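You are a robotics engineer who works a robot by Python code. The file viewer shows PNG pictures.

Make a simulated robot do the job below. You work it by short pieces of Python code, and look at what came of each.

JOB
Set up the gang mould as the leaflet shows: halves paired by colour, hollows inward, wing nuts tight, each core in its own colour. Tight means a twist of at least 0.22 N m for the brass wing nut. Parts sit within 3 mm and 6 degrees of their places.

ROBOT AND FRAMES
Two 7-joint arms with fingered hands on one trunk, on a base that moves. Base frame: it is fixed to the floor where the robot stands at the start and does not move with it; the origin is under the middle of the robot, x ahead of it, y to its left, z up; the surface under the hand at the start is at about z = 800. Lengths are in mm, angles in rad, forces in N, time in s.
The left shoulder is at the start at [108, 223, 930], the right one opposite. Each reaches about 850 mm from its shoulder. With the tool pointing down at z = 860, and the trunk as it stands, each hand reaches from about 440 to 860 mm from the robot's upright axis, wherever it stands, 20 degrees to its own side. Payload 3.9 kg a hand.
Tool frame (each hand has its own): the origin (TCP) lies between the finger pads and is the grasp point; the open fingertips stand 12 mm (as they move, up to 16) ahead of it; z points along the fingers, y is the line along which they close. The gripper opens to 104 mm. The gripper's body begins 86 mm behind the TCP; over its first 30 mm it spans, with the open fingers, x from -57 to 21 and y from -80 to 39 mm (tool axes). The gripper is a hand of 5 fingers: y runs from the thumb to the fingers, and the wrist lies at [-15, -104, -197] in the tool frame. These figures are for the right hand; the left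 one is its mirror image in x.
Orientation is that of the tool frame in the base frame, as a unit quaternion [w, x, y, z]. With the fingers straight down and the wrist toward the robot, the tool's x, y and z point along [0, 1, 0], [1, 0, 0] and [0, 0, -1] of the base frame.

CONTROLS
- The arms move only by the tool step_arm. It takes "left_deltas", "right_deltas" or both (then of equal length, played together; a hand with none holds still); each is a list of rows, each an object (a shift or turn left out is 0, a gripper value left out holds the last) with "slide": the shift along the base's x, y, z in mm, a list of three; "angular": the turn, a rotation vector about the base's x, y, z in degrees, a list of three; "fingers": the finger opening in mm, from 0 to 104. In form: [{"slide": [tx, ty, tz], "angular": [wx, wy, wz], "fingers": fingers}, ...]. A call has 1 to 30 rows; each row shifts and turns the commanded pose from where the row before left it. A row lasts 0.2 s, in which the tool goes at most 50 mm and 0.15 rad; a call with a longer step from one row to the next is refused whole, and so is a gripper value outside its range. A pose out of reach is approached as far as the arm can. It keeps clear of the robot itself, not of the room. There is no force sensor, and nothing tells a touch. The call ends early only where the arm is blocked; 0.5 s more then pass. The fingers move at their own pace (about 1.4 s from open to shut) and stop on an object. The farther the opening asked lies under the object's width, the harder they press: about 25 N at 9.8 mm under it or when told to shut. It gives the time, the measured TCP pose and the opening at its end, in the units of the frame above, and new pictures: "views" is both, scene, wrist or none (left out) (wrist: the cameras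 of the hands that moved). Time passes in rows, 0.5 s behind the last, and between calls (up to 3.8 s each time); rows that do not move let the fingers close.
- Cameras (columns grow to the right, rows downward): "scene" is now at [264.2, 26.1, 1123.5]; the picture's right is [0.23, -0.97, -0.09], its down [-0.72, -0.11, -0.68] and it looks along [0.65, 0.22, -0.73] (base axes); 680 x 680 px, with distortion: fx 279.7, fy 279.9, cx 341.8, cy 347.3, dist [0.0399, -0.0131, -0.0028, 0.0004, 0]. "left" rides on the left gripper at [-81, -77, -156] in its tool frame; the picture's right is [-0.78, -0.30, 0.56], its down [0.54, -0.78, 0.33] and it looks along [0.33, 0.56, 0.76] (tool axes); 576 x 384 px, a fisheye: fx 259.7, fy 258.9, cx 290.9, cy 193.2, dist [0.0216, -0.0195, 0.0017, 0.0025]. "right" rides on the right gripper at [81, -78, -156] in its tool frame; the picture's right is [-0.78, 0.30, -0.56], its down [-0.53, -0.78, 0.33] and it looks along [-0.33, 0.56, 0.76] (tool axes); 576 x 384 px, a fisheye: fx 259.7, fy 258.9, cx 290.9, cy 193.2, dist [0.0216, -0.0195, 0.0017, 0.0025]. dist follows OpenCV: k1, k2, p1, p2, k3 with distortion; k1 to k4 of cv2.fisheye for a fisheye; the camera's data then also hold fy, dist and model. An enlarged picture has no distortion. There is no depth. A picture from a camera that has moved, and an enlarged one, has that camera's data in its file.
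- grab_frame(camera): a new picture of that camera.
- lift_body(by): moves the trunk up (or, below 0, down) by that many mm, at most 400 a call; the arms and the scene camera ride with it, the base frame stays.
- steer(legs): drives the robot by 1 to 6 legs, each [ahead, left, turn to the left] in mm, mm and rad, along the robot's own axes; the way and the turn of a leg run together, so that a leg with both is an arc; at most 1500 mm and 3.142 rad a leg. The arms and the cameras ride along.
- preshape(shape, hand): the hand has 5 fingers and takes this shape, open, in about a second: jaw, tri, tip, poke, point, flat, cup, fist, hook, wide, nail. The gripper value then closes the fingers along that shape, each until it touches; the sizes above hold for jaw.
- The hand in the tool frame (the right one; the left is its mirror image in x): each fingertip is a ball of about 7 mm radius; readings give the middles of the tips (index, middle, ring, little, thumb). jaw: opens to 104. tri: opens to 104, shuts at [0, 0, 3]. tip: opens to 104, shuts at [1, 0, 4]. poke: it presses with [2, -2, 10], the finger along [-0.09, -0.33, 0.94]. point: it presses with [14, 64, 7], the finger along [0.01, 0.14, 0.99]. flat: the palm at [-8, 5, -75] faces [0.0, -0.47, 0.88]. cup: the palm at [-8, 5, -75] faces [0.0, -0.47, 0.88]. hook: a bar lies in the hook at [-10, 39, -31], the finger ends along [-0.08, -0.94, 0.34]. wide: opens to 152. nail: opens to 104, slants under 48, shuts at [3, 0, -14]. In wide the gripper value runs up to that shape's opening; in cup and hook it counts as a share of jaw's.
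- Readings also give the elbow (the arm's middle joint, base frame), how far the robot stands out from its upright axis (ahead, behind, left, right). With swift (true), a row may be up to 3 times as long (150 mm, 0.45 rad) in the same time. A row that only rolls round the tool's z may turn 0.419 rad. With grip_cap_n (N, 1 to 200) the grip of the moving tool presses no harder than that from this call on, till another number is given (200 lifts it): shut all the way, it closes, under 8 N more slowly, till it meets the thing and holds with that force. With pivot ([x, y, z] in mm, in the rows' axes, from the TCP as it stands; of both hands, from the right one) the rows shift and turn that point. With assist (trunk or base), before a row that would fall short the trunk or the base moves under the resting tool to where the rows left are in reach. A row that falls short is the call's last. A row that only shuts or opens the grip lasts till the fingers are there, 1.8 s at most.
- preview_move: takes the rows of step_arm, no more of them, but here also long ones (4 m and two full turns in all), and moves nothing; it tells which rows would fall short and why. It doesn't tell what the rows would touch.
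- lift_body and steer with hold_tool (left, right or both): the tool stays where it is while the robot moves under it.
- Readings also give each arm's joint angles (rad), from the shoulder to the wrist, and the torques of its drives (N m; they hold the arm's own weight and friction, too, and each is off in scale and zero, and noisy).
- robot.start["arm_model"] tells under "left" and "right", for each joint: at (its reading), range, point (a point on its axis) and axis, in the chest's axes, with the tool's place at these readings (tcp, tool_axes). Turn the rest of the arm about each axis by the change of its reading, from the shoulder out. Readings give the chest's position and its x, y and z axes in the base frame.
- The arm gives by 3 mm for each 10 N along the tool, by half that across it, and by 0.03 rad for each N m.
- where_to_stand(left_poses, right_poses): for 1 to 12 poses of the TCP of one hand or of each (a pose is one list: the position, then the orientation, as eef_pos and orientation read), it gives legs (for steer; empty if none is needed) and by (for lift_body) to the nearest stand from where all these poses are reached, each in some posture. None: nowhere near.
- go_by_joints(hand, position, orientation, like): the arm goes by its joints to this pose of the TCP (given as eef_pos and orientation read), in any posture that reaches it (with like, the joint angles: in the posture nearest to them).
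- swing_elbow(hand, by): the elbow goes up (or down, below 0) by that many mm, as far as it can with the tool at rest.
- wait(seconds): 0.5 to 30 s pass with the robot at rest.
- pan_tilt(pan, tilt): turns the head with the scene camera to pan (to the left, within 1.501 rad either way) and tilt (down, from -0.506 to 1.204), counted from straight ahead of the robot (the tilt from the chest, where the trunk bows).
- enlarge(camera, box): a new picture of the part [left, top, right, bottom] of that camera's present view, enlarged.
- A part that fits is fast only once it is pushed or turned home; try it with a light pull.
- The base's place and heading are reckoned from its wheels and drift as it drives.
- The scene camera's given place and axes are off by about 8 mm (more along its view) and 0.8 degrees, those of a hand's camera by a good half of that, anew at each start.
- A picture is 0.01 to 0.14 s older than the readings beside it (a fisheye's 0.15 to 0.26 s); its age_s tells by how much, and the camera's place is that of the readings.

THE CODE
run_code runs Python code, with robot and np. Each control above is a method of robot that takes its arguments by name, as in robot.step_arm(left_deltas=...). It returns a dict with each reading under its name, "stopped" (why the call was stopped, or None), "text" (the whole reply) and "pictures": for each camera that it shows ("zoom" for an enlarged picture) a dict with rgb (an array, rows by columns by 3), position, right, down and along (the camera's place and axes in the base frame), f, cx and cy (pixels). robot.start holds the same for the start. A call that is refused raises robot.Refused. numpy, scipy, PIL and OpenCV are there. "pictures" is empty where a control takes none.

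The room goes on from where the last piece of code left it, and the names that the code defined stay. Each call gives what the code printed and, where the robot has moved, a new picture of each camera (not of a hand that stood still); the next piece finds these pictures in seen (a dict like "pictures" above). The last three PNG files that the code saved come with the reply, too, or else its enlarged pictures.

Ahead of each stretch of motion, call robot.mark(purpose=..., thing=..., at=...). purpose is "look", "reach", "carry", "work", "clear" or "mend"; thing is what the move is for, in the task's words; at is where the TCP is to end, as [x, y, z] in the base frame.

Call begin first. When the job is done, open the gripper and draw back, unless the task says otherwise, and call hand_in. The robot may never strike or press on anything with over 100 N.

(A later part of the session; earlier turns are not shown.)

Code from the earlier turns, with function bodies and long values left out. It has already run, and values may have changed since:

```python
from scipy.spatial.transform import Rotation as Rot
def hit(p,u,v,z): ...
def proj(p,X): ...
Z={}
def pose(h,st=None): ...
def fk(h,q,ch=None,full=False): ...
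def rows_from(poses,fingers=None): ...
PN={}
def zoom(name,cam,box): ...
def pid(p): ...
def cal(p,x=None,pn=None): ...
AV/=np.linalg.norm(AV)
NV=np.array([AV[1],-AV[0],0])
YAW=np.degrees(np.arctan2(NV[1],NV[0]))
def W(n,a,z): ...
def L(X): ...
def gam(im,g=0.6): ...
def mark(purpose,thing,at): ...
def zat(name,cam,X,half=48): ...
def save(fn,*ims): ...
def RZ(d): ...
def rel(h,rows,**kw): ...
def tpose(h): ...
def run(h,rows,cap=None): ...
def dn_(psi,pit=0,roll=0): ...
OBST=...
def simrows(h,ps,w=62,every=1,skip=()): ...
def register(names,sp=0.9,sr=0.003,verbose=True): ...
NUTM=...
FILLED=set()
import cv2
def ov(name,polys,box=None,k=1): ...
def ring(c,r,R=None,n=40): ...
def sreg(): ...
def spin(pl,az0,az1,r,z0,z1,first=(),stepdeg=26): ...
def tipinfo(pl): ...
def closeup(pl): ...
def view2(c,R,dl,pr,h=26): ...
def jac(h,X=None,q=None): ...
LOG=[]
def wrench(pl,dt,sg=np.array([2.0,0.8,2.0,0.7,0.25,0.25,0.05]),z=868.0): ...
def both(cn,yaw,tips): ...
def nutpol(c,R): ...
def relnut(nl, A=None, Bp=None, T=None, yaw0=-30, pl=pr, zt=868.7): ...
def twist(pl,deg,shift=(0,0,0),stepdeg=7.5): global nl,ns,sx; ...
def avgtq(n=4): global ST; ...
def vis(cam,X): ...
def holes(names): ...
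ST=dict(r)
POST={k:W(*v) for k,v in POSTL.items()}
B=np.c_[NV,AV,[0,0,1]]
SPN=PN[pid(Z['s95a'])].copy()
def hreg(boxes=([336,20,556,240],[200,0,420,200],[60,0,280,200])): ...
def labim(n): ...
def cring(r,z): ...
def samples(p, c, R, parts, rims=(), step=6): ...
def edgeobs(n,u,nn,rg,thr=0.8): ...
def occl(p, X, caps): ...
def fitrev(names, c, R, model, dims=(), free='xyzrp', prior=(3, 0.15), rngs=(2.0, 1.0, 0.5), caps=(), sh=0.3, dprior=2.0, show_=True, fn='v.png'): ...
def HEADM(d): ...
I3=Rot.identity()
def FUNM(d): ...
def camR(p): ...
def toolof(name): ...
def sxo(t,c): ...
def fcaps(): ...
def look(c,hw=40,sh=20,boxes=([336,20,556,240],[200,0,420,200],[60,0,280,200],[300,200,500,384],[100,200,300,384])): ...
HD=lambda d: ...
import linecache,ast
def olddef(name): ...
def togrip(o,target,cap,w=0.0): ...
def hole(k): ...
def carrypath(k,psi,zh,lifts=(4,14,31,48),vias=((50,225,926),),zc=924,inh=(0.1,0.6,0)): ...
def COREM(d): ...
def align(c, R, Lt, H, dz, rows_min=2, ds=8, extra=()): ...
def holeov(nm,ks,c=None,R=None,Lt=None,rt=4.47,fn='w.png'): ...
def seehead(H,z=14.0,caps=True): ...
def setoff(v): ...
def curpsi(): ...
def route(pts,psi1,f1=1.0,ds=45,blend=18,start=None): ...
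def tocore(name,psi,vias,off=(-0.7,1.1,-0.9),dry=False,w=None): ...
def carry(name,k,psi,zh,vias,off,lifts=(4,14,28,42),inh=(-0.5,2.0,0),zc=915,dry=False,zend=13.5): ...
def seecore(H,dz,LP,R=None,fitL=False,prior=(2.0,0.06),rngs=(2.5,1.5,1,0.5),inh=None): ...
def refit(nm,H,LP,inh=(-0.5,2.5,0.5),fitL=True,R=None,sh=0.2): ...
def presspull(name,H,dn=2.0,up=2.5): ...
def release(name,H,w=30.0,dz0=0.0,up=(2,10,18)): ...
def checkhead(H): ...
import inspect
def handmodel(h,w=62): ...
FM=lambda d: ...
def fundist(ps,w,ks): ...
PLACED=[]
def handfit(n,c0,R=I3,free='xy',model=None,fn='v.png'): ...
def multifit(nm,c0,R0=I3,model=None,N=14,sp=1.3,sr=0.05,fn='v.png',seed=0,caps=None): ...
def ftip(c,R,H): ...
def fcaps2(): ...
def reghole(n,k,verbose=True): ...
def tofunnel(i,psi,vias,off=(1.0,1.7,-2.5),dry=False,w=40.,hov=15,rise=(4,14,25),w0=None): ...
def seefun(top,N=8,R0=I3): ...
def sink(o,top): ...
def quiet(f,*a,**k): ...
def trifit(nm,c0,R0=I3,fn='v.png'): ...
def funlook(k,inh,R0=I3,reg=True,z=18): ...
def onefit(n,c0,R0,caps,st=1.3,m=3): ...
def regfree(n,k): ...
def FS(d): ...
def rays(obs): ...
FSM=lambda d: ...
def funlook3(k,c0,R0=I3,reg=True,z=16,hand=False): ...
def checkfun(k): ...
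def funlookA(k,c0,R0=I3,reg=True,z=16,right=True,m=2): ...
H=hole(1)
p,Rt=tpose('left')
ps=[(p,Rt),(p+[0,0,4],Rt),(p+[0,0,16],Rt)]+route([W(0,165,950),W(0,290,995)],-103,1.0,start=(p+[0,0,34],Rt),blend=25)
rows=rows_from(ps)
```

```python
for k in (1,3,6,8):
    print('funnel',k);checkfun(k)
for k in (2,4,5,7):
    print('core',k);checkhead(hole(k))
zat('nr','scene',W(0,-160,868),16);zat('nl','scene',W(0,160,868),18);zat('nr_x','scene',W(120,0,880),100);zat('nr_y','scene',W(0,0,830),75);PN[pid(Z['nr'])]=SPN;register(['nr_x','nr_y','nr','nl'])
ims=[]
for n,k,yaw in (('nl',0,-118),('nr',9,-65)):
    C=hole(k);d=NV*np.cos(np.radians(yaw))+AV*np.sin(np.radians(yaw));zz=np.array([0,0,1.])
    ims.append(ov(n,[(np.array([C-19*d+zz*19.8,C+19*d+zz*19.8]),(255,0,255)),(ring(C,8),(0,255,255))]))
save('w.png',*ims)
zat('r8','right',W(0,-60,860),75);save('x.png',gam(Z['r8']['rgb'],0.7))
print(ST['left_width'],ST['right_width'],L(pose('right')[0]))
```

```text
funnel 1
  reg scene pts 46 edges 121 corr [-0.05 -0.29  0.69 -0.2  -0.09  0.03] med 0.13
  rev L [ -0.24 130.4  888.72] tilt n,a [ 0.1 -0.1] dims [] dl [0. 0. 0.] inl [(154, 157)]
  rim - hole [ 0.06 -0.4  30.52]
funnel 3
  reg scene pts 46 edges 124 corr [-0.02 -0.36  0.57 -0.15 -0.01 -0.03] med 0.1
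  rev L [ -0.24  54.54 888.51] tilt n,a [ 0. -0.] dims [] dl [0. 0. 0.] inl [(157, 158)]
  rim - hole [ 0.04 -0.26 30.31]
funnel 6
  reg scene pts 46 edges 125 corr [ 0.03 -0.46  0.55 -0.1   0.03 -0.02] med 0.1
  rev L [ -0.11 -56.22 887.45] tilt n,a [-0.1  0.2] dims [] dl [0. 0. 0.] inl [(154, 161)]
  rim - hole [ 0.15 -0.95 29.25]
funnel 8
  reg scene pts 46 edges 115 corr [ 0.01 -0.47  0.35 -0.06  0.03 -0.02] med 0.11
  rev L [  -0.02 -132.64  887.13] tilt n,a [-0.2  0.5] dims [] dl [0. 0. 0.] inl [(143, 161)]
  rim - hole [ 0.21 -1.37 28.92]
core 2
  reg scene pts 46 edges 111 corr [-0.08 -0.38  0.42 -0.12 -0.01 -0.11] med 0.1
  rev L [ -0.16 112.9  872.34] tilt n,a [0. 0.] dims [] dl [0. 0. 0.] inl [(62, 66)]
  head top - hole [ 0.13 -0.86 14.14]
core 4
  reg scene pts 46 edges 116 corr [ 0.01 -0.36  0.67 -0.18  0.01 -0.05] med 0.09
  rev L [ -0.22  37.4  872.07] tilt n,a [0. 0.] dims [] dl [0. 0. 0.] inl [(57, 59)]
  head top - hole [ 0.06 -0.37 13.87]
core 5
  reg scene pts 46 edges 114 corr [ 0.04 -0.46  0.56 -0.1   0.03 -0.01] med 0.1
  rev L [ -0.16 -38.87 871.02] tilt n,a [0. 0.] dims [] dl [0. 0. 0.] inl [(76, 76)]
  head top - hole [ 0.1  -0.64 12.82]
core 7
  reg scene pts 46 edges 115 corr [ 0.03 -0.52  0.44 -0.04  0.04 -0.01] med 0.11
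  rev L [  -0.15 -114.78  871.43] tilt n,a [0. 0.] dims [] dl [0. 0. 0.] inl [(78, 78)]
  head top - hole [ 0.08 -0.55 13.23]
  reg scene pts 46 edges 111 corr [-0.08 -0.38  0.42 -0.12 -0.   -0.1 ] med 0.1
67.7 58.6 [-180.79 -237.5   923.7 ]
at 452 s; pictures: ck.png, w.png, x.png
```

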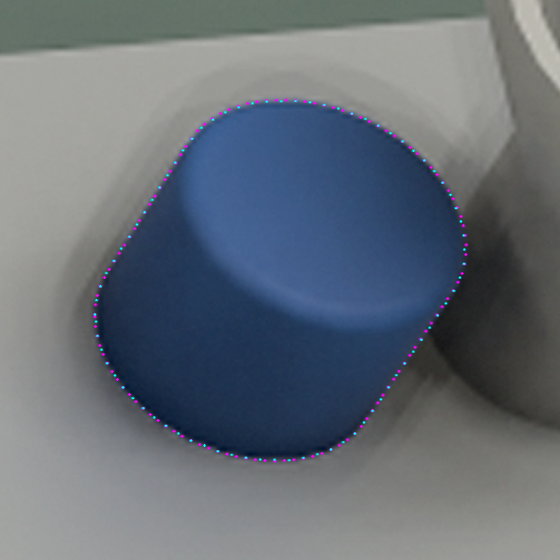

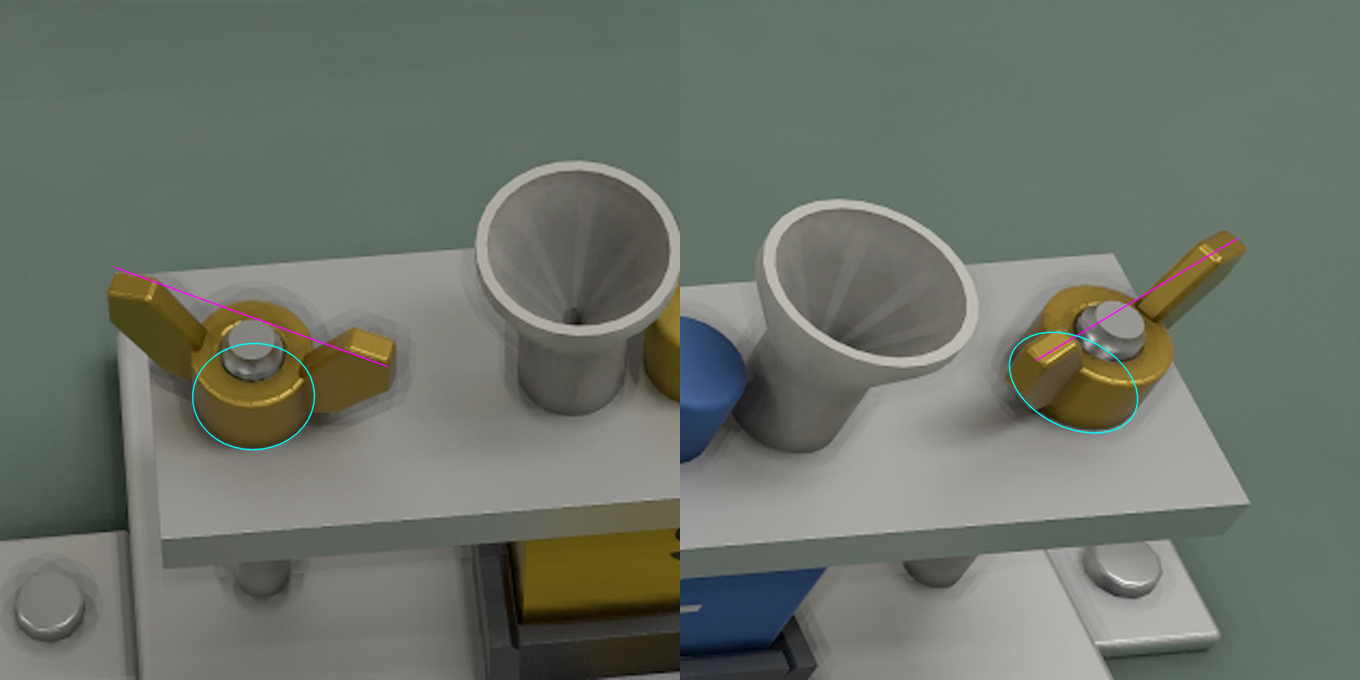

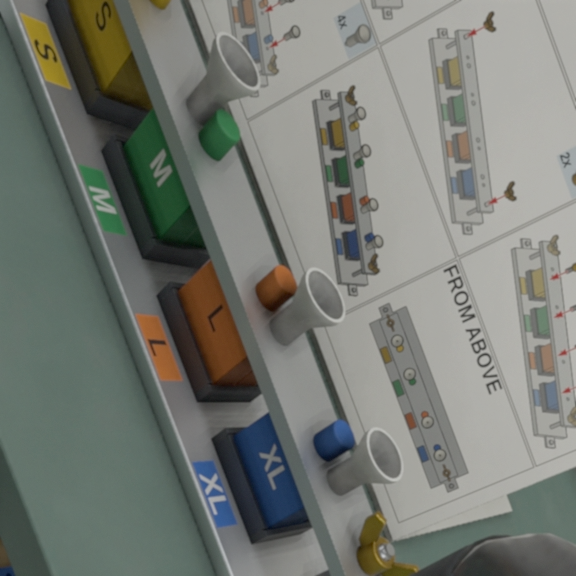

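```python
def nutyaw(n,k,y0,ss=4,ret=False):
    cam=cal(n);c=hole(k)+[0,0,10.3];u=proj(cam,c)[0];sc=np.linalg.norm(proj(cam,c+AV)[0]-u);h=int(27*max(sc,np.linalg.norm(proj(cam,c+NV)[0]-u)))
    im=Z[n]['rgb'];x0,y0_=int(u[0])-h,int(u[1])-h
    x1,y1=min(x0+2*h,im.shape[1]),min(y0_+2*h,im.shape[0]);x0=max(x0,0);y0_=max(y0_,0)
    if x1-x0<1.2*h or y1-y0_<1.2*h:return None
    I=im[y0_:y1,x0:x1].astype(float)+4;b=(I[...,0]-I[...,2])/(I[...,0]+I[...,2]);M=np.clip((b-0.02)/0.40,0,1)
    ss=max(1,int(round(12/sc)))
    def rend(x):
        R=RZ(YAW+x[0]);o=np.zeros(((y1-y0_)*ss,(x1-x0)*ss),np.uint8)
        for P in NUTM:
            q=(proj(cam,c+R.apply(P))+x[1:3]*sc-[x0,y0_]+0.5)*ss-0.5;cv2.fillConvexPoly(o,cv2.convexHull(np.round(q*16).astype(np.int32)),255,cv2.LINE_AA,4)
        return cv2.GaussianBlur(cv2.resize(o,(x1-x0,y1-y0_),interpolation=cv2.INTER_AREA).astype(float)/255,(0,0),0.35*sc)
    Mb=cv2.GaussianBlur(M,(0,0),0.3*sc);yy,xx=np.mgrid[y0_:y1,x0:x1];up=proj(cam,c+[0,0,2])[0];Wm=(np.hypot(xx-up[0],yy-up[1])>5.5*sc)*(np.hypot(xx-u[0],yy-u[1])<h)
    f=lambda x:((rend(x)-Mb)*Wm).ravel()
    x=np.array([y0,0,0.])
    for it in range(8):
        r=f(x);J=np.array([(f(x+e)-f(x-e))/2 for e in np.diag([1.5,0.3,0.3])]).T;x=x-np.linalg.lstsq(J,r,rcond=None)[0]*[1.5,0.3,0.3]
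    r=f(x);return x,(r**2).sum()/sc**2
for t in range(104,156):
    n=f's{t}_x'
    if n not in Z:continue
    a=nutyaw(n,0,-116);b=nutyaw(n,9,-65)
    print(t,*[('%7.1f (%3.0f)'%(v[0][0],v[1]) if v else '   --') for v in (a,b)])
print('now',nutyaw('nl',0,-116),nutyaw('nr',9,-65),nutyaw('nr_x',0,-116),nutyaw('nr_x',9,-65))
```

```text
104  -116.3 (  6)   -66.3 (  4)
105  -116.3 (  6)   -66.2 (  5)
106  -116.1 (  6)   -66.2 (  6)
107  -116.2 (  6)   -66.2 (  6)
108  -116.1 ( 13)   -66.0 (  5)
109  -116.2 ( 12)   -66.1 (  5)
110  -116.2 ( 13)   -66.0 (  5)
111  -116.2 ( 14)   -66.1 (  4)
112  -115.5 ( 14)   -65.8 (  5)
113  -115.1 (  6)   -65.9 (  6)
114  -115.1 (  6)   -65.8 (  5)
115  -115.3 (  5)   -66.2 ( 64)
116  -115.3 (  5)   -65.8 ( 71)
117  -115.2 (  5)   -65.6 ( 99)
118  -115.3 (  5)   -62.0 ( 66)
119  -115.0 (  6)   -65.8 (  5)
120  -114.9 (  6)   -65.8 (  5)
121  -115.0 (  6)   -65.9 (  6)
122  -114.9 (  7)   -65.8 (  5)
123  -115.0 (  7)   -65.8 (  5)
124  -114.9 (  7)   -65.9 (  4)
125  -115.0 (  7)   -65.8 (  5)
126  -114.7 (  6)   -65.8 (  5)
127  -114.7 (  6)   -65.8 (  5)
128  -114.7 (  6)   -65.7 (  5)
129  -114.9 (  5)   -65.8 (  8)
130  -114.9 (  5)   -65.7 (  8)
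131  -114.9 (  6)   -65.9 (  4)
132  -114.7 (  5)   -65.9 (  4)
133  -114.4 (  6)   -65.9 (  5)
134  -114.3 (  6)   -65.7 (  5)
135  -114.4 (  6)   -65.8 (  5)
136  -114.3 (  6)   -65.7 (  6)
137  -114.4 (  5)   -64.7 (120)
138  -114.4 (  5)   -68.1 (193)
139  -114.2 (  5)   -67.0 (246)
140  -114.0 (  5)   -66.7 (188)
141  -113.9 (  6)   -65.7 (  6)
142  -113.9 (  6)   -65.8 (  6)
143  -113.9 (  6)   -65.7 (  6)
144  -113.9 (  8)   -65.6 (  6)
145  -113.8 ( 10)   -65.7 (  6)
146  -111.9 ( 10)   -65.3 (  6)
147  -111.5 (  6)   -65.3 (  6)
148  -111.5 (  6)   -65.3 (  6)
149  -111.6 (  5)   -65.2 (  6)
150  -111.7 ( 14)   -65.4 (  6)
151  -111.7 ( 29)   -65.4 (  7)
152  -111.7 ( 30)   -65.0 (  7)
153  -111.6 ( 29)   -65.1 (  7)
154  -111.3 ( 30)   -65.0 (  7)
155  -111.3 ( 66)   -65.4 (  7)
now (array([-111.14,    0.11,   -0.11]), np.float64(8.90287856217633)) (array([-64.36,   0.03,  -0.33]), np.float64(10.791777675818246)) (array([-111.16,   -0.07,   -0.31]), np.float64(6.139432063425361)) (array([-64.74,  -0.12,  -0.6 ]), np.float64(7.011757671065607))
at 452 s; pictures: none, as the robot has not moved
```

```python
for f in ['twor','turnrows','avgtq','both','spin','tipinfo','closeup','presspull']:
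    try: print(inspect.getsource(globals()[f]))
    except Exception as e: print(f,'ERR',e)
for t,q,tq in LOG:
    p_,R_=fk('left',q)[:2];print(t,'psi',round(np.degrees(np.arctan2(R_.apply([0,1,0])@AV,R_.apply([0,1,0])@NV)),1),q,tq)
for k in ['TQ0','TQL','QL','psiL','YR','TA','y1','z1','pl','pr']:
    try:print(k,globals()[k])
    except Exception as e:print(k,e)
print([k for k in Z if k[0] in 'ls' and k[1:3].isdigit() and not k[1:4].isdigit() and int(k[1:3])>=60 and 'full' not in k])
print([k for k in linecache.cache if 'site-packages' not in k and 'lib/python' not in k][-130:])
```

```text
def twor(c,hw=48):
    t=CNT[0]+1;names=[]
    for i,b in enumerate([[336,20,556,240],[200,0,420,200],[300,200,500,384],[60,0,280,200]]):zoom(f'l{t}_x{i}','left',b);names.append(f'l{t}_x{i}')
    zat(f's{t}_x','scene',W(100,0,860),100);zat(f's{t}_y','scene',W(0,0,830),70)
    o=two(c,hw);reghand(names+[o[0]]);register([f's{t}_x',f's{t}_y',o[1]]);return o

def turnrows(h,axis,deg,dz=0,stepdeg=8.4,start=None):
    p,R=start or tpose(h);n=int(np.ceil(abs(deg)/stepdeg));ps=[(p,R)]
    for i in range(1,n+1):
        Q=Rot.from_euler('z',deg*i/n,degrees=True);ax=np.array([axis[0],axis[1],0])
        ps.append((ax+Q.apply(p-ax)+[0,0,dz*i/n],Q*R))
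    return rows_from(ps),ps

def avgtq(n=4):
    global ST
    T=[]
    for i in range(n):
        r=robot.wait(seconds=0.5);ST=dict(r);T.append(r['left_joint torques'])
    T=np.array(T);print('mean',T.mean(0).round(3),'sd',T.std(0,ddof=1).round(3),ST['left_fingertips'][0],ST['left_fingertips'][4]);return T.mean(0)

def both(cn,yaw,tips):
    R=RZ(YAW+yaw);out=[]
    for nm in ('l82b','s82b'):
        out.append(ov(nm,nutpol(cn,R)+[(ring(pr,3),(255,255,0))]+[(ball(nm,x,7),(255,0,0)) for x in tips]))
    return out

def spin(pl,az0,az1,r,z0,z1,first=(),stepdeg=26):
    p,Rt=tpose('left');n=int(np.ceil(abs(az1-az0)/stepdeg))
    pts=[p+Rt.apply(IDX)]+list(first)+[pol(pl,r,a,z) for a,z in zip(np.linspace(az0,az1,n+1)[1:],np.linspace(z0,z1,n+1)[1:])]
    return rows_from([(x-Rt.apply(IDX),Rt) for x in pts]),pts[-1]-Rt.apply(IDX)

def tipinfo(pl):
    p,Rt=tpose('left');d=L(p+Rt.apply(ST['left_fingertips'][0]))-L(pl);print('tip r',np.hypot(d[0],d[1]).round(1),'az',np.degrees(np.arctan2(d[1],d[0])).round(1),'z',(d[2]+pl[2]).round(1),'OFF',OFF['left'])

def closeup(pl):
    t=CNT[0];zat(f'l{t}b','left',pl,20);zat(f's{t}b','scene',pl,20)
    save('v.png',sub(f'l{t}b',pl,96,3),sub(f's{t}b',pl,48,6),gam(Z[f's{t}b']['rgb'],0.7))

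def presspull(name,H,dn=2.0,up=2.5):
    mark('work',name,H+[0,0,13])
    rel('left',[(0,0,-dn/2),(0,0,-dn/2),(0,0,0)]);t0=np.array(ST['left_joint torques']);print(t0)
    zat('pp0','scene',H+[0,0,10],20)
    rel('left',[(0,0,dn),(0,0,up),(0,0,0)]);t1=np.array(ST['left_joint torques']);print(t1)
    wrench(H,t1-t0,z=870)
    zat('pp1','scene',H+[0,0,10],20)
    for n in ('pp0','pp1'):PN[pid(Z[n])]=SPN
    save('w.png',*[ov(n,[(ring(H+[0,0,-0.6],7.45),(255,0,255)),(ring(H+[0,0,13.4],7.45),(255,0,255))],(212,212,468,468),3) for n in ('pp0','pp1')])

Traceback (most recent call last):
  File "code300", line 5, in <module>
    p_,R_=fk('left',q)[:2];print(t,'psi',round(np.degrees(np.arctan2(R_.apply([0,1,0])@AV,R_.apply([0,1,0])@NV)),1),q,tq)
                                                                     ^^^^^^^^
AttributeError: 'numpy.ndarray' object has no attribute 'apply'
at 452 s; pictures: none, as the robot has not moved
```

```python
for t,q,tq in LOG:
    R_=fk('left',q,full=True)[1];R_=R_ if hasattr(R_,'apply') else Rot.from_matrix(R_)
    print(t,'psi',round(np.degrees(np.arctan2(R_.apply([0,1,0])@AV,R_.apply([0,1,0])@NV)),1),q,tq)
for k in ['TQ0','TQL','QL','psiL','YR','TA','y1','z1','pl','pr']:
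    try:print(k,globals()[k])
    except Exception as e:print(k,e)
ks=[k for k in linecache.cache if k.startswith('code')];print(len(ks),ks[:3],ks[-3:])
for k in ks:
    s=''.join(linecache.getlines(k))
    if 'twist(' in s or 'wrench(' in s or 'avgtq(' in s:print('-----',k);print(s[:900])
```

```text
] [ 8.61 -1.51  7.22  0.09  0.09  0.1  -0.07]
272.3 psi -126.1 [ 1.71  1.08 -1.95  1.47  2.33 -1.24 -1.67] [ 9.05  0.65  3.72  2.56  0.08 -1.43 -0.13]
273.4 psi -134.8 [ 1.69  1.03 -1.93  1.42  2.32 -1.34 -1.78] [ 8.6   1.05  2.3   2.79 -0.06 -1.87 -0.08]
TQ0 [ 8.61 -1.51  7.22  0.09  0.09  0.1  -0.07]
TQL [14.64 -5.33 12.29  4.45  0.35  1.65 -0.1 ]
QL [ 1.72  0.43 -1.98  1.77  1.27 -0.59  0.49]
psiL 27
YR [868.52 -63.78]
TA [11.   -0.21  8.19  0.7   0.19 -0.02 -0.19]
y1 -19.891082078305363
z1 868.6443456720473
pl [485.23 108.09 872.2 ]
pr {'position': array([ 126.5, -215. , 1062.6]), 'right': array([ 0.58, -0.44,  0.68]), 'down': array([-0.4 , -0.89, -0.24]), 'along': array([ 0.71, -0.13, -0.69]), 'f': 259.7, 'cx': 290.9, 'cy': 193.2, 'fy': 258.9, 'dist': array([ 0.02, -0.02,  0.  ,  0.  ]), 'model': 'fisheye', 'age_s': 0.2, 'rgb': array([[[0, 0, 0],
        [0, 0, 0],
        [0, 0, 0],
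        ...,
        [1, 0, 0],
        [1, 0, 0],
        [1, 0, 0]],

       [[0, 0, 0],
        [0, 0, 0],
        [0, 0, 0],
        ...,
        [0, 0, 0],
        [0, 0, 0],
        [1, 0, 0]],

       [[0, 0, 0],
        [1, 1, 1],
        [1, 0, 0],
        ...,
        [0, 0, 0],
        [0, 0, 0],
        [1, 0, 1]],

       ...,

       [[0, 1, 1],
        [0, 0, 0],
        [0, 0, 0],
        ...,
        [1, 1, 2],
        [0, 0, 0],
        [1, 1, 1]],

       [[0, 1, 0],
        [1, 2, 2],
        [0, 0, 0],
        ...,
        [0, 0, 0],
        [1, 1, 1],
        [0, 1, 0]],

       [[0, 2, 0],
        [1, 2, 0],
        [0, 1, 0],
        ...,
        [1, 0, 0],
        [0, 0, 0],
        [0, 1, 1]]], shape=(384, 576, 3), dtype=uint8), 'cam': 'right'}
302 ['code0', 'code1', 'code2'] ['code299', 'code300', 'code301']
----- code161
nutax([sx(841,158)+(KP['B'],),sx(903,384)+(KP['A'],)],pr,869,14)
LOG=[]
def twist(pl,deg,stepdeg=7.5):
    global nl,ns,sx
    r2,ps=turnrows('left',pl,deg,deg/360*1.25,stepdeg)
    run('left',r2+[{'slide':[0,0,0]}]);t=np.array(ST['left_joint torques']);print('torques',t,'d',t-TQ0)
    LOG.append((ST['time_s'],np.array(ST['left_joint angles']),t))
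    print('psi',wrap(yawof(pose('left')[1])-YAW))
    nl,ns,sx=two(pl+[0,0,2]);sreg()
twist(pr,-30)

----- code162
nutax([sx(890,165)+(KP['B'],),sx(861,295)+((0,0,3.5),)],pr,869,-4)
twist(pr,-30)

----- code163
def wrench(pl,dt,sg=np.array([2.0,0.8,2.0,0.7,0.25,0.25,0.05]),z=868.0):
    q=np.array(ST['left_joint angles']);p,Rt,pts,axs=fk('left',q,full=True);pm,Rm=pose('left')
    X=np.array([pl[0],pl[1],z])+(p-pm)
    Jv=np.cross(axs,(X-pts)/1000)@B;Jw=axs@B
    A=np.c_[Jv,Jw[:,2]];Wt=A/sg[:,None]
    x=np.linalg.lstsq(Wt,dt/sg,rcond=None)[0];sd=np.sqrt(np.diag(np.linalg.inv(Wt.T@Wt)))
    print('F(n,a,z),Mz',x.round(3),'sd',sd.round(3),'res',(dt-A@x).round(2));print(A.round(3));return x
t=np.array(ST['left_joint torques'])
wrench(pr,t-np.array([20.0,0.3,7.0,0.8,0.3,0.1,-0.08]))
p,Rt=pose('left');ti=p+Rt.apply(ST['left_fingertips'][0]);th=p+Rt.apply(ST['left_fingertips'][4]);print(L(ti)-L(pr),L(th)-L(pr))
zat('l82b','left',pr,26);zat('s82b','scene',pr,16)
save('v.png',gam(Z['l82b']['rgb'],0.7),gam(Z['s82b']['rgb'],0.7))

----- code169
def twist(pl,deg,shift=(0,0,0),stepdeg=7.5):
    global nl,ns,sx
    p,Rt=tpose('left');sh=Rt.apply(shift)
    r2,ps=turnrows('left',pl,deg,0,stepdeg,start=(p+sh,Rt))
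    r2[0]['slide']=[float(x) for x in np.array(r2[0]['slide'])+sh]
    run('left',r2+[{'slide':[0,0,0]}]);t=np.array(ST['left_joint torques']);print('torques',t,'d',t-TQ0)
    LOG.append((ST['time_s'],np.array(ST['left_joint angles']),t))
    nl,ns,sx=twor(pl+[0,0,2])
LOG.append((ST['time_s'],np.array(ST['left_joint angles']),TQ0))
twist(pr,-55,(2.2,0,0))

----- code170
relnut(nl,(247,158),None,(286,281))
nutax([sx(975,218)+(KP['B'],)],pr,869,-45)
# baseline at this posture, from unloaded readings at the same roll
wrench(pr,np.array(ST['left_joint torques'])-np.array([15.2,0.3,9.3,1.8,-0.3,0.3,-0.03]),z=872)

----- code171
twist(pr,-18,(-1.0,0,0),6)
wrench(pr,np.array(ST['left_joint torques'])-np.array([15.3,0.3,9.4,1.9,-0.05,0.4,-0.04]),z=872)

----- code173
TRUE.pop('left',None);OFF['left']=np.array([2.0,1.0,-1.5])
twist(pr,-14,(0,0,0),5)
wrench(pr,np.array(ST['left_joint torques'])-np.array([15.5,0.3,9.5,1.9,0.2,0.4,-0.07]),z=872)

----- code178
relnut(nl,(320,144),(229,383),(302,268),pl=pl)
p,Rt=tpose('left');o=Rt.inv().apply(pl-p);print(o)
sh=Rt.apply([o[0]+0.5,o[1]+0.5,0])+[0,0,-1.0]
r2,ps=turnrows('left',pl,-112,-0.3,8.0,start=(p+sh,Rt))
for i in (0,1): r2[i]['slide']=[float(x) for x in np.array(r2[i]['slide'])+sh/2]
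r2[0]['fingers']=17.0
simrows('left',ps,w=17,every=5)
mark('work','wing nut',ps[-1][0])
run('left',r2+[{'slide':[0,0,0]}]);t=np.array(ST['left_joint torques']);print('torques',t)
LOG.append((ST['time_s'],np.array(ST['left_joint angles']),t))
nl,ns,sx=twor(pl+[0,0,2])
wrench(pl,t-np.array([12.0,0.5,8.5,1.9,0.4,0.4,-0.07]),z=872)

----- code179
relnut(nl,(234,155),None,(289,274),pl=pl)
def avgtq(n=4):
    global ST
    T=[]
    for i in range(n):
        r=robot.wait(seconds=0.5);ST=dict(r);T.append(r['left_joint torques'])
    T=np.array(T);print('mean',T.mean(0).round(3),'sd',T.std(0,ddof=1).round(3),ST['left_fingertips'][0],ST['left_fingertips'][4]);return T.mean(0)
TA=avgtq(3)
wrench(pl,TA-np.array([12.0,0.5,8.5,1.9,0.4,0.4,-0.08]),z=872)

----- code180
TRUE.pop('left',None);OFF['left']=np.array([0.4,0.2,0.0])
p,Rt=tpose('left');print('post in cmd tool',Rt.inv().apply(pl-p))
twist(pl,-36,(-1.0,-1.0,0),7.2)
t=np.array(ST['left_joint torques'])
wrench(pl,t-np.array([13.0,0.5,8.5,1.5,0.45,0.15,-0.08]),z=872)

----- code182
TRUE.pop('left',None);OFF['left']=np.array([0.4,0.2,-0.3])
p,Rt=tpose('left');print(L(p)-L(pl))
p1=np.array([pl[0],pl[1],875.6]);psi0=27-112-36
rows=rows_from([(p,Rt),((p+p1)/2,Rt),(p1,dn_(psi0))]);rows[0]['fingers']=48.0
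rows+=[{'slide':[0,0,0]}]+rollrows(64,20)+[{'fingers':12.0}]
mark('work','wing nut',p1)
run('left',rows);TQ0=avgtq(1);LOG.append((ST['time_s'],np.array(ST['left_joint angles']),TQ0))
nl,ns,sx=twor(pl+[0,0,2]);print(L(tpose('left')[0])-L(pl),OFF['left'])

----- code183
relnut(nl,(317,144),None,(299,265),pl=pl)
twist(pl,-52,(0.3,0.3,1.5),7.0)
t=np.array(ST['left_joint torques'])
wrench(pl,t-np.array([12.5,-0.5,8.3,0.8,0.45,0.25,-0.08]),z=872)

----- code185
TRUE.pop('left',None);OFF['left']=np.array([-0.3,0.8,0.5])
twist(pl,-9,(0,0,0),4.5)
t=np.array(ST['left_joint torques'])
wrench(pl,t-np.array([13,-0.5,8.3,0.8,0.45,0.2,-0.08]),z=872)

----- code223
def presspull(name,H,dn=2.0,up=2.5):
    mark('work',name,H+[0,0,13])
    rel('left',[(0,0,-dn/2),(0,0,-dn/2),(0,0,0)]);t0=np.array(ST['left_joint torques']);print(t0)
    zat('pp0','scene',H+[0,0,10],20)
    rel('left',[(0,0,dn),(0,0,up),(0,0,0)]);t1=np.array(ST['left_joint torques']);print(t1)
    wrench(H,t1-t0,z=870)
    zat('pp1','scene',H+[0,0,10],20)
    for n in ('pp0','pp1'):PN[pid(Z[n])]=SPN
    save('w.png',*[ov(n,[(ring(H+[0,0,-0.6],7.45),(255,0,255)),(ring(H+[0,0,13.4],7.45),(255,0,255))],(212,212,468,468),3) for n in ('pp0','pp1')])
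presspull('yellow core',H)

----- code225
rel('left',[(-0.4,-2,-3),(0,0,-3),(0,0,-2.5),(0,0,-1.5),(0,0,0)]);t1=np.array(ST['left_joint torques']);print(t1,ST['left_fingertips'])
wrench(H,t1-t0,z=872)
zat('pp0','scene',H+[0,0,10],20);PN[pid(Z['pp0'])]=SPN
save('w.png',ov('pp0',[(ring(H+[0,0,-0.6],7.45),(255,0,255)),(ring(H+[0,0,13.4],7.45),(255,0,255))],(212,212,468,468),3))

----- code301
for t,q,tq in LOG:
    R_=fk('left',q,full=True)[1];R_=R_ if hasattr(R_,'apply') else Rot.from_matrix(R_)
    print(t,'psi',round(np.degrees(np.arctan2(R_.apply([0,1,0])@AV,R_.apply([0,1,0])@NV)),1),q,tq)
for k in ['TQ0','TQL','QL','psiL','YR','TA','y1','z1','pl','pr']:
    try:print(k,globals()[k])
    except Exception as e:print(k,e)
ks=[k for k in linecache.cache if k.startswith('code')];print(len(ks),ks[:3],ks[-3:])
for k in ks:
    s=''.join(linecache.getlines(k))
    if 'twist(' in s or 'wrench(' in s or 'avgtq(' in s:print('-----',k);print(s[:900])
at 452 s; pictures: none, as the robot has not moved
```

```python
BASE={}
for t,q,tq in LOG:
    p_,R_,pts,axs=fk('left',q,full=True);R_=R_ if hasattr(R_,'apply') else Rot.from_matrix(R_)
    print(t,'a',L(p_)[1].round(),'psi',round(np.degrees(np.arctan2(R_.apply([0,1,0])@AV,R_.apply([0,1,0])@NV)),1),q[4:],tq)
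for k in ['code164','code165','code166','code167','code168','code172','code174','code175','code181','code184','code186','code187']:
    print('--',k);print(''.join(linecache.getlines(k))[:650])
print([k for k in Z if k[0]=='s' and k[1:3].isdigit() and not k[1:4].isdigit() and len(k)>2 and int(k[1:3])>=78 and 'full' not in k])
```

```text
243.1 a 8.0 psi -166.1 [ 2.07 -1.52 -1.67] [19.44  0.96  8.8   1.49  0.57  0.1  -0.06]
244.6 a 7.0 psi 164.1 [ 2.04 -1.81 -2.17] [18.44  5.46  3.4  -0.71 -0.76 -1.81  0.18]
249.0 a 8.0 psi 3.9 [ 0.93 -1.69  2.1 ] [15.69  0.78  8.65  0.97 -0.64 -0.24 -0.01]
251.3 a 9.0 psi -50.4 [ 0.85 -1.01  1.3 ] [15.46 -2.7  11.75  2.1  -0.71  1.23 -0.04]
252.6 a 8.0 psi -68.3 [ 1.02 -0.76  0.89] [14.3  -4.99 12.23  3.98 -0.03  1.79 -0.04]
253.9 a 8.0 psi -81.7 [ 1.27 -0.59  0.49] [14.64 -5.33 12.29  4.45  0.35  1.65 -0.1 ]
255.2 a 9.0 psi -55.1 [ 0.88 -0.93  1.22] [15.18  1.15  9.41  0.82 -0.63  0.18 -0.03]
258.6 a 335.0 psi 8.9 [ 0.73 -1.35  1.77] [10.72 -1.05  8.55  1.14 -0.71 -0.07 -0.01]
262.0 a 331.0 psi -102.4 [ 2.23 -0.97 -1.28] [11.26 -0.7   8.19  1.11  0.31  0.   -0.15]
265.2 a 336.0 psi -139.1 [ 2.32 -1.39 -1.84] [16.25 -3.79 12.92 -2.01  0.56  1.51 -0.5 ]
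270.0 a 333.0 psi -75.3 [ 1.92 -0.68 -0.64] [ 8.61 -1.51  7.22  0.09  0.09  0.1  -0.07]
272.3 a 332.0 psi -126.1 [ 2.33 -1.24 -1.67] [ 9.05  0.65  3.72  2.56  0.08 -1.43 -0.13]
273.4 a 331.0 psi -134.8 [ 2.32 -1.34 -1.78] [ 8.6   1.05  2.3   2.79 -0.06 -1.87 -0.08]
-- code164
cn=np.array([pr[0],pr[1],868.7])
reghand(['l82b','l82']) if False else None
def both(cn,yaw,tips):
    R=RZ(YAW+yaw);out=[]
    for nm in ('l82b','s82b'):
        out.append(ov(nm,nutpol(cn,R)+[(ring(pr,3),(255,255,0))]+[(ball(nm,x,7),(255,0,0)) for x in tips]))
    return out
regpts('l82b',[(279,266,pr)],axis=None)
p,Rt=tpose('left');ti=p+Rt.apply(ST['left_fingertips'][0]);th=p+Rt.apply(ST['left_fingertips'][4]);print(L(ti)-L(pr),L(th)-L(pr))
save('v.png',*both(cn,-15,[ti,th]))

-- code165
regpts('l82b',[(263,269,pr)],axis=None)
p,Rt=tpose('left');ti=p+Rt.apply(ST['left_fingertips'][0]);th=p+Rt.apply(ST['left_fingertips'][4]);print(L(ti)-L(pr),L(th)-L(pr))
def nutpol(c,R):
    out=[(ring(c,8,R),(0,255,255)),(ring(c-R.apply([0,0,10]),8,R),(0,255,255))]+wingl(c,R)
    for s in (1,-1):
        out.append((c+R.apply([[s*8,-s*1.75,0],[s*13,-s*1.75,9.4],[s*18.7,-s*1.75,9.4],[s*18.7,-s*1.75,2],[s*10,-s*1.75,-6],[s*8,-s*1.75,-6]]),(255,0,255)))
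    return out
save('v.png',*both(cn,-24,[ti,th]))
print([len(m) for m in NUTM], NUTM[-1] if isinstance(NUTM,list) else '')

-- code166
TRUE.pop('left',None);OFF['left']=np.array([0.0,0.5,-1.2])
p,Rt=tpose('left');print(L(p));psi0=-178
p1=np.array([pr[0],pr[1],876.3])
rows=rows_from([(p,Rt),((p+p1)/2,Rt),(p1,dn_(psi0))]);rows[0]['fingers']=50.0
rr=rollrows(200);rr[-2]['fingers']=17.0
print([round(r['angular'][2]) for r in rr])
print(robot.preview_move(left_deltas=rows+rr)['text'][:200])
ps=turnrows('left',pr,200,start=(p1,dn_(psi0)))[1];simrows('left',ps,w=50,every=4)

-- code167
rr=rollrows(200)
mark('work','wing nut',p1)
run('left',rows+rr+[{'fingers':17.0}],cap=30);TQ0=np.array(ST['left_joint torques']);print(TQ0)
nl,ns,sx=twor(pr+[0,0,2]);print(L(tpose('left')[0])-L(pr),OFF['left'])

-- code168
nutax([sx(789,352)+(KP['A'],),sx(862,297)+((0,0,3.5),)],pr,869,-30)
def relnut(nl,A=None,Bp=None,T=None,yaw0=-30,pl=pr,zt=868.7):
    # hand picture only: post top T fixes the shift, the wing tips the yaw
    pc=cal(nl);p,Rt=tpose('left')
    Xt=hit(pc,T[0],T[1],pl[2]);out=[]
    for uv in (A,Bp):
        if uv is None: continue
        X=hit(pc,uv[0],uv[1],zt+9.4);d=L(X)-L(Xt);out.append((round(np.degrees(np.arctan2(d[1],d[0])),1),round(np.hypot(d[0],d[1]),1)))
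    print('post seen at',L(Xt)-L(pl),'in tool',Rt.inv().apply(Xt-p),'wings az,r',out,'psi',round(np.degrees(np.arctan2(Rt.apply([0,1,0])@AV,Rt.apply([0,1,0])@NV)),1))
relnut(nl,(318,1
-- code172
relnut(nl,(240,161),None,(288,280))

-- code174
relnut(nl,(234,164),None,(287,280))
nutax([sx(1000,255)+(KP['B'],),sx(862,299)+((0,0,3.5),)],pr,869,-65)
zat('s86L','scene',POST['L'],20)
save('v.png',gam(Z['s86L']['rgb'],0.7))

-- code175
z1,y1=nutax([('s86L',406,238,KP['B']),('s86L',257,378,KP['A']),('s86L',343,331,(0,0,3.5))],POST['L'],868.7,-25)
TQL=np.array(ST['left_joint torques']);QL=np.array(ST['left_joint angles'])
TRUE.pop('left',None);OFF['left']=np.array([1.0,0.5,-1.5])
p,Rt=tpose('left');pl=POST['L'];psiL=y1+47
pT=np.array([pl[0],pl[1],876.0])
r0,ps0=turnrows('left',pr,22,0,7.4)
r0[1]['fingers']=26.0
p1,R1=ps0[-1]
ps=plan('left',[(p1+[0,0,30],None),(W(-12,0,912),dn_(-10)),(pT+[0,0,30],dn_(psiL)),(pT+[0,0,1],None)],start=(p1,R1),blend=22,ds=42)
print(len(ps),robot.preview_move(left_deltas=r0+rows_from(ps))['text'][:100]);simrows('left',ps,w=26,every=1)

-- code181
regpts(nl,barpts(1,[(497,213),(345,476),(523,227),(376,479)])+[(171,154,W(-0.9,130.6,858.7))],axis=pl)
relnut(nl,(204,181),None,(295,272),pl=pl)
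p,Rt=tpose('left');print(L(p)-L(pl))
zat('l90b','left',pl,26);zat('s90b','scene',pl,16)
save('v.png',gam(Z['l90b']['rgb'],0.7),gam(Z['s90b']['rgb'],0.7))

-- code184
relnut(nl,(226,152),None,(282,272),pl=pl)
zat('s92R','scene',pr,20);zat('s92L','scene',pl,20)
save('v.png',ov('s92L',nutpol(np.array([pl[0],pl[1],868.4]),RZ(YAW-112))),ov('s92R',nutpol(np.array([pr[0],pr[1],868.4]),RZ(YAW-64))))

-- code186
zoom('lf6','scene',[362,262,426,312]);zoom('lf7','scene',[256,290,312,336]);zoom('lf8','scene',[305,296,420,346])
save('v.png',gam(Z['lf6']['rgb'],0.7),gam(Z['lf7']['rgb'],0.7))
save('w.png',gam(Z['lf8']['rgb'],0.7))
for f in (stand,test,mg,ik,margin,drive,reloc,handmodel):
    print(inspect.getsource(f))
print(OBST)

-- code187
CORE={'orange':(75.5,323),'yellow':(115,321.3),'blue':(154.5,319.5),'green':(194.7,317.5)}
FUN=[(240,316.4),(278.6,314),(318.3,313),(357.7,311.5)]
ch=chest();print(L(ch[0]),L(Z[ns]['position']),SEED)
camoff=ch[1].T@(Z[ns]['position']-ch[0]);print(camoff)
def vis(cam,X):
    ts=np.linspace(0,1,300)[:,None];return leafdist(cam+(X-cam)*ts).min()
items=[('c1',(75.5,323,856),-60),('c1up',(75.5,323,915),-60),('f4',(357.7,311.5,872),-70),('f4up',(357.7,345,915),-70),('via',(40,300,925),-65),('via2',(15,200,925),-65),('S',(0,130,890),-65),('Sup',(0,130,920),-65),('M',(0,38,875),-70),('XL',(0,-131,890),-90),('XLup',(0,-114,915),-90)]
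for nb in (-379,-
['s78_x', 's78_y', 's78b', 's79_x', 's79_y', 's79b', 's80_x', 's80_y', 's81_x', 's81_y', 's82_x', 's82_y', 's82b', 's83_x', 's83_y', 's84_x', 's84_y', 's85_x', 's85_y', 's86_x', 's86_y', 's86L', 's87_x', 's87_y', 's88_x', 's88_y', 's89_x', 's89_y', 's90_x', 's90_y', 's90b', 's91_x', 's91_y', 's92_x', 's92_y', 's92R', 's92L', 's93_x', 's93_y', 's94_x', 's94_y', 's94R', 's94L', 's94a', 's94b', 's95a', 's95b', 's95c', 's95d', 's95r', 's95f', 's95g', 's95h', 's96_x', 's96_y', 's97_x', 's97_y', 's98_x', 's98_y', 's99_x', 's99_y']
at 452 s; pictures: none, as the robot has not moved
```

```python
PR_,PL_=POST['R'],POST['L']
def wr(i,P,base):
    t,q,tq=LOG[i];p,Rt,pts,axs=fk('left',q,full=True)
    Rt=Rt if hasattr(Rt,'apply') else Rot.from_matrix(Rt)
    X=p+[0,0,-4];sg=np.array([2.0,0.8,2.0,0.7,0.25,0.25,0.05])
    A=np.c_[np.cross(axs,(X-pts)/1000)@B,(axs@B)[:,2]];x=np.linalg.lstsq(A/sg[:,None],(tq-np.array(base))/sg,rcond=None)[0];return t,x.round(2)
def wy(n,uv,T,P):
    pc=cal(n);Xt=hit(pc,T[0],T[1],P[2]);X=hit(pc,uv[0],uv[1],868.5+9.4);d=L(X)-L(Xt);return round(np.degrees(np.arctan2(d[1],d[0])),1),round(np.hypot(d[0],d[1]),1)
print('right')
print(wr(3,PR_,[15.2,0.3,9.3,1.8,-0.3,0.3,-0.03]),wy('l84',(247,158),(286,281),PR_))
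print(wr(4,PR_,[15.3,0.3,9.4,1.9,-0.05,0.4,-0.04]),wy('l85',(240,161),(288,280),PR_))
print(wr(5,PR_,[15.5,0.3,9.5,1.9,0.2,0.4,-0.07]),wy('l86',(234,164),(287,280),PR_))
print('left')
print(wr(8,PL_,[12.0,0.5,8.5,1.9,0.4,0.4,-0.07]),wy('l89',(234,155),(289,274),PL_))
print(wr(9,PL_,[13.0,0.5,8.5,1.5,0.45,0.15,-0.08]),wy('l90',(204,181),(295,272),PL_))
print(wr(11,PL_,[12.5,-0.5,8.3,0.8,0.45,0.25,-0.08]),wy('l92',(226,152),(282,272),PL_))
print(wr(12,PL_,[13,-0.5,8.3,0.8,0.45,0.2,-0.08]))
for t in list(range(80,104)):
    n=f's{t}_x'
    if n not in Z:continue
    try:
        a=nutyaw(n,0,-116 if t>90 else -20);b=nutyaw(n,9,-65 if t>84 else -30)
        print(t,*[('%7.1f (%3.0f)'%(v[0][0],v[1]) if v else '   --') for v in (a,b)])
    except Exception as e:print(t,'x')
save('w.png',*[gam(Z[n]['rgb'],0.7) for n in ('l84','l85','l86')]);save('x.png',*[gam(Z[n]['rgb'],0.7) for n in ('l90','l92','l93')])
```

```text
right
(251.3, array([-0.56, -5.33, -0.34, -0.25])) (np.float64(-45.5), np.float64(15.8))
(252.6, array([-3.51, -7.96, -3.75, -0.35])) (np.float64(-58.4), np.float64(15.5))
(253.9, array([-4.48, -8.33, -5.18, -0.37])) (np.float64(-68.9), np.float64(15.5))
left
(262.0, array([-0.58,  0.18, -1.37, -0.12])) (np.float64(-88.6), np.float64(16.2))
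(265.2, array([ 8.06, -4.2 ,  4.91, -0.15])) (np.float64(-101.3), np.float64(16.9))
(272.3, array([-6.17,  3.57, -4.25, -0.36])) (np.float64(-112.2), np.float64(16.3))
(273.4, array([-7.84,  4.92, -5.55, -0.4 ]))
80   -20.2 ( 14)   -23.0 (231)
81   -20.1 ( 13)   -22.9 (188)
82   -11.2 (369)   -26.3 (174)
83   -20.1 ( 10)   -32.9 ( 99)
84   -20.1 ( 10)   -34.7 (109)
85   -20.1 ( 10)   -57.2 (225)
86   -20.1 ( 11)   -60.8 (101)
87   -20.2 ( 10)   -60.7 (120)
88   -13.1 (206)   -66.3 (  4)
89   -23.4 (306)   -66.4 (  4)
90   -20.3 (379)   -66.3 (  4)
91  -104.7 (136)   -66.3 (  4)
92  -113.2 (108)   -66.4 (  4)
93  -117.4 (114)   -66.4 (  4)
94  -115.3 (171)   -66.4 (  5)
96  -117.1 (  6)   -66.3 (  6)
97  -117.1 (  6)   -66.3 (  6)
98  -117.1 (  6)   -66.1 (  5)
99  -117.2 (  6)   -66.5 (  5)
100  -117.1 (  6)   -66.5 (  5)
101  -117.1 (  5)   -66.4 (  4)
102  -117.1 (  5)   -66.3 (  4)
103  -116.8 (  5)   -66.5 (  5)
at 452 s; pictures: w.png, x.png
```

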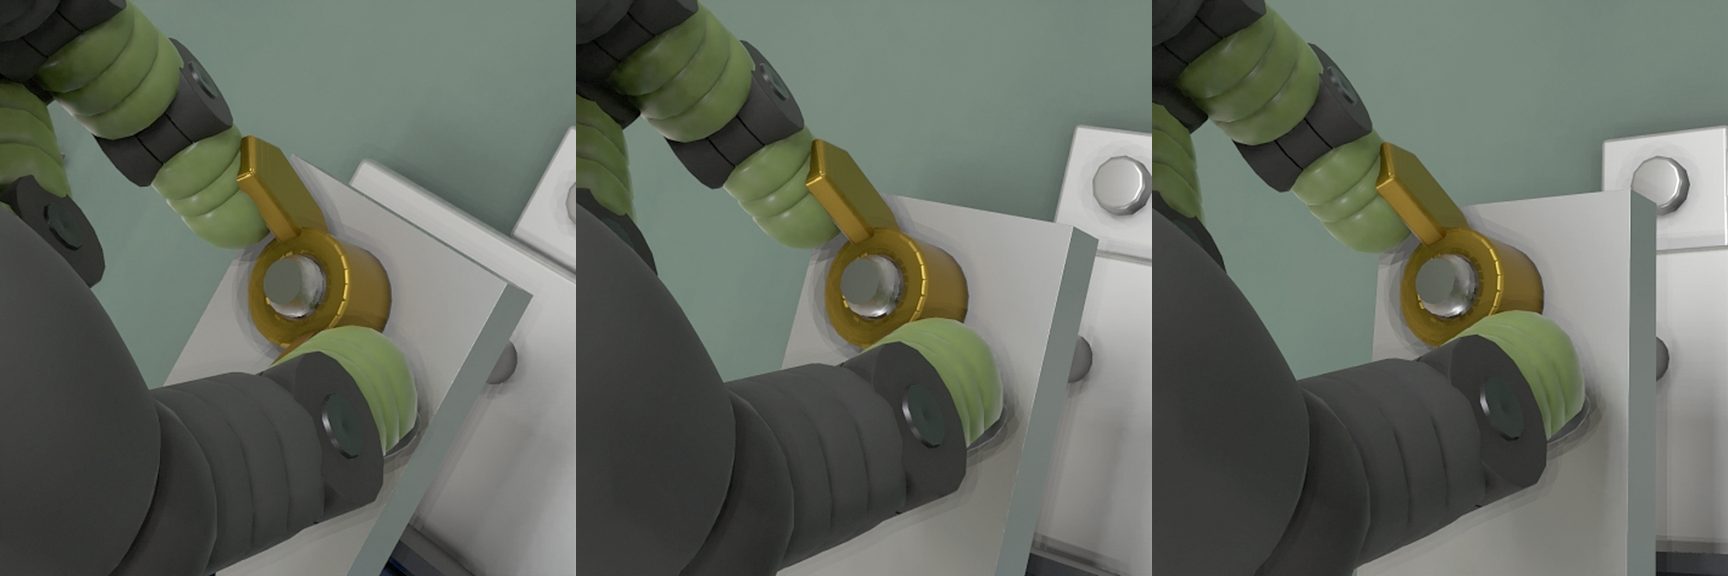

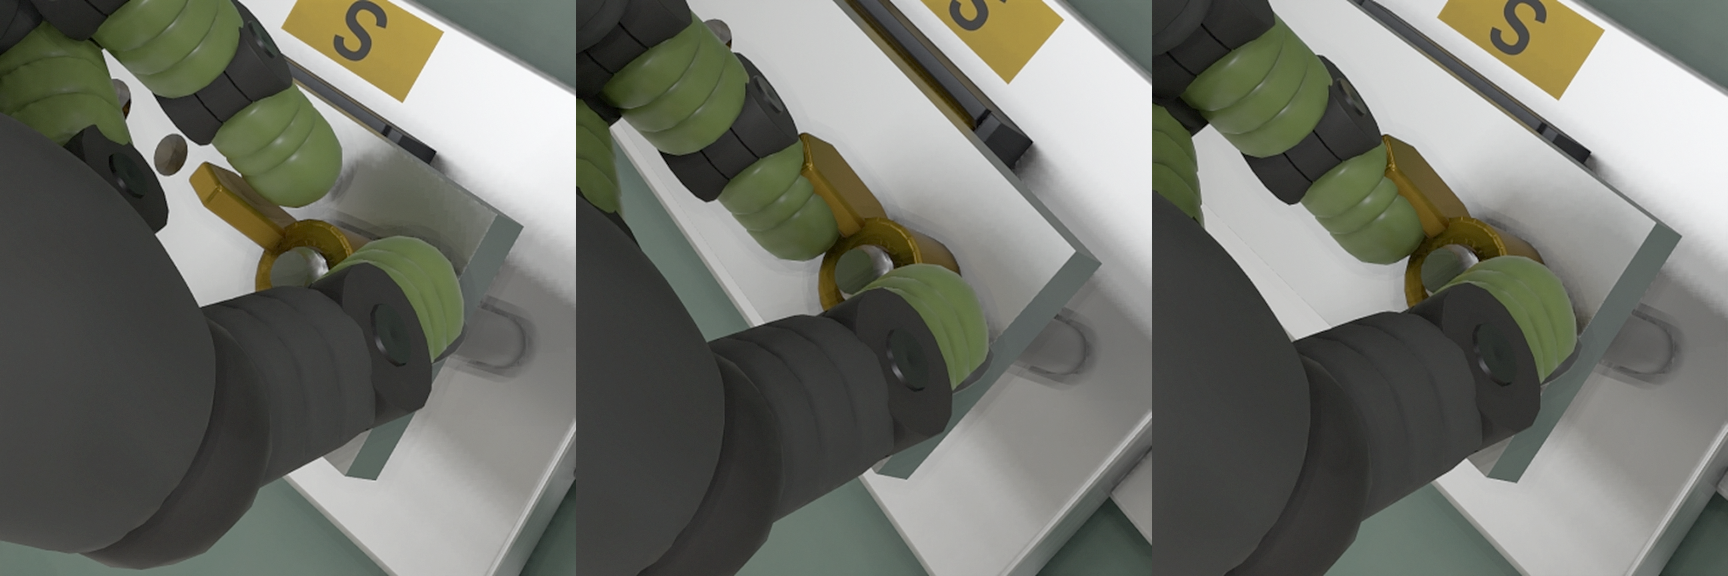

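```python
C0=hole(0);print(L(C0),ST['left_fingertips'],ST['left_joint torques'])
def dirv(az):return NV*np.cos(np.radians(az))+AV*np.sin(np.radians(az))
YW=180-111.2;u_=dirv(YW);t_=dirv(YW-90)
def thumbpose(psi,gap,z=873.3,r=15.3,w=50):
    th=np.array([0,-(w/2+8.0),3.0]);X=C0+r*u_-(8.7+gap)*t_;X[2]=z;return X-dn_(psi).apply(th),dn_(psi)
OB=dict(OBST);
for psi in (-25,-40,-55):
    pT,RT=thumbpose(psi,3);print('psi',psi)
    ps=route([pT+[0,0,45]+AV*12,pT+[0,0,22]],psi,0.9)+[(pT,RT)]
    simrows('left',ps,w=50,every=2,skip=('nutL',));print(fundist(ps+[(pT+t_*18,RT)],50,PLACED))
    print(robot.preview_move(left_deltas=rows_from(ps+[(pT+t_*18,RT)]))['text'][:60])
```

```text
[ -0.31 171.77 858.2 ] [[-8.9, 41.8, 3.4], [8.9, 41.5, 3.2], [25.6, -6.8, -55.0], [35.7, -8.2, -60.4], [-0.2, -42.9, 2.9]] [8.39, -2.91, 8.06, -0.55, 0.31, 0.51, 0.0]
psi -25
[ -0. 290. 995.] q [ 1.85  1.39 -1.7   2.21  2.04 -1.09 -0.67] m 0.31 {'bar': 142, 'f1': 144, 'rack': 149}
[  4. 275. 984.] q [ 1.84  1.38 -1.73  2.26  1.87 -0.98 -0.4 ] m 0.25 {'bar': 126, 'f1': 126, 'rack': 140}
[  8. 255. 969.] q [ 1.83  1.33 -1.78  2.34  1.58 -0.89  0.04] m 0.18 {'f1': 101, 'bar': 104, 'rack': 127}
[ 13. 234. 955.] q [ 1.81  1.25 -1.81  2.39  1.25 -0.91  0.54] m 0.12 {'f1': 77, 'bar': 85, 'cS': 105}
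[ 18. 214. 940.] q [ 1.76  1.12 -1.82  2.42  0.98 -1.04  1.  ] m 0.1 {'f1': 57, 'bar': 70, 'cS': 85}
[ 23. 194. 925.] q [ 1.7   0.96 -1.81  2.4   0.83 -1.24  1.38] m 0.11 {'f1': 43, 'bar': 59, 'cS': 69}
[ 24. 176. 898.] q [ 1.62  0.82 -1.83  2.35  0.73 -1.38  1.63] m 0.16 {'bar': 29, 'f1': 31, 'moulds': 48}
[ 24. 176. 876.] q [ 1.57  0.81 -1.86  2.33  0.66 -1.36  1.65] m 0.18 {'bar': 7, 'f1': 30, 'moulds': 34}
[145, 139, 127, 114, 102, 90, 79, 70, 61, 54, 48, 39, 35, 36, 32]
every row is in reach
left fingertips at the last pose, as n
psi -40
[ -0. 290. 995.] q [ 1.85  1.39 -1.7   2.21  2.04 -1.09 -0.67] m 0.31 {'bar': 142, 'f1': 144, 'rack': 149}
[  4. 270. 982.] q [ 1.84  1.36 -1.74  2.26  1.86 -0.97 -0.39] m 0.25 {'f1': 121, 'bar': 121, 'rack': 137}
[  8. 244. 964.] q [ 1.82  1.29 -1.79  2.33  1.55 -0.87  0.07] m 0.18 {'f1': 89, 'bar': 96, 'cS': 117}
[ 13. 218. 946.] q [ 1.79  1.18 -1.82  2.37  1.19 -0.89  0.6 ] m 0.14 {'f1': 59, 'bar': 75, 'cS': 87}
[ 18. 191. 928.] q [ 1.72  1.03 -1.82  2.38  0.92 -1.04  1.07] m 0.14 {'f1': 35, 'bar': 58, 'cS': 61}
[ 20. 169. 898.] q [ 1.62  0.88 -1.83  2.34  0.75 -1.18  1.36] m 0.17 {'f1': 18, 'bar': 28, 'cS': 35}
[ 20. 169. 876.] q [ 1.57  0.87 -1.86  2.32  0.67 -1.16  1.38] m 0.19 {'bar': 7, 'f1': 18, 'moulds': 22}
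[145, 137, 122, 106, 90, 75, 62, 50, 40, 27, 20, 22, 33]
every row is in reach
left fingertips at the last pose, as n
psi -55
[ -0. 290. 995.] q [ 1.85  1.39 -1.7   2.21  2.04 -1.09 -0.67] m 0.31 {'bar': 142, 'f1': 144, 'rack': 149}
[  3. 263. 978.] q [ 1.83  1.33 -1.75  2.26  1.84 -0.95 -0.37] m 0.25 {'f1': 113, 'bar': 115, 'rack': 134}
[  7. 227. 954.] q [ 1.8   1.23 -1.81  2.32  1.48 -0.84  0.15] m 0.2 {'f1': 71, 'bar': 83, 'cS': 98}
[ 12. 190. 931.] q [ 1.75  1.07 -1.84  2.34  1.09 -0.88  0.72] m 0.18 {'f1': 33, 'cS': 58, 'bar': 60}
[ 13. 163. 898.] q [ 1.64  0.93 -1.85  2.31  0.84 -0.98  1.05] m 0.2 {'f1': 5, 'cS': 21, 'bar': 28}
[ 13. 163. 876.] q [ 1.58  0.92 -1.87  2.29  0.76 -0.96  1.08] m 0.22 {'f1': 3, 'bar': 6, 'cS': 11}
[145, 134, 114, 92, 72, 52, 35, 16, 5, 6, 24]
every row is in reach
left fingertips at the last pose, as n
at 452 s; pictures: scene
```

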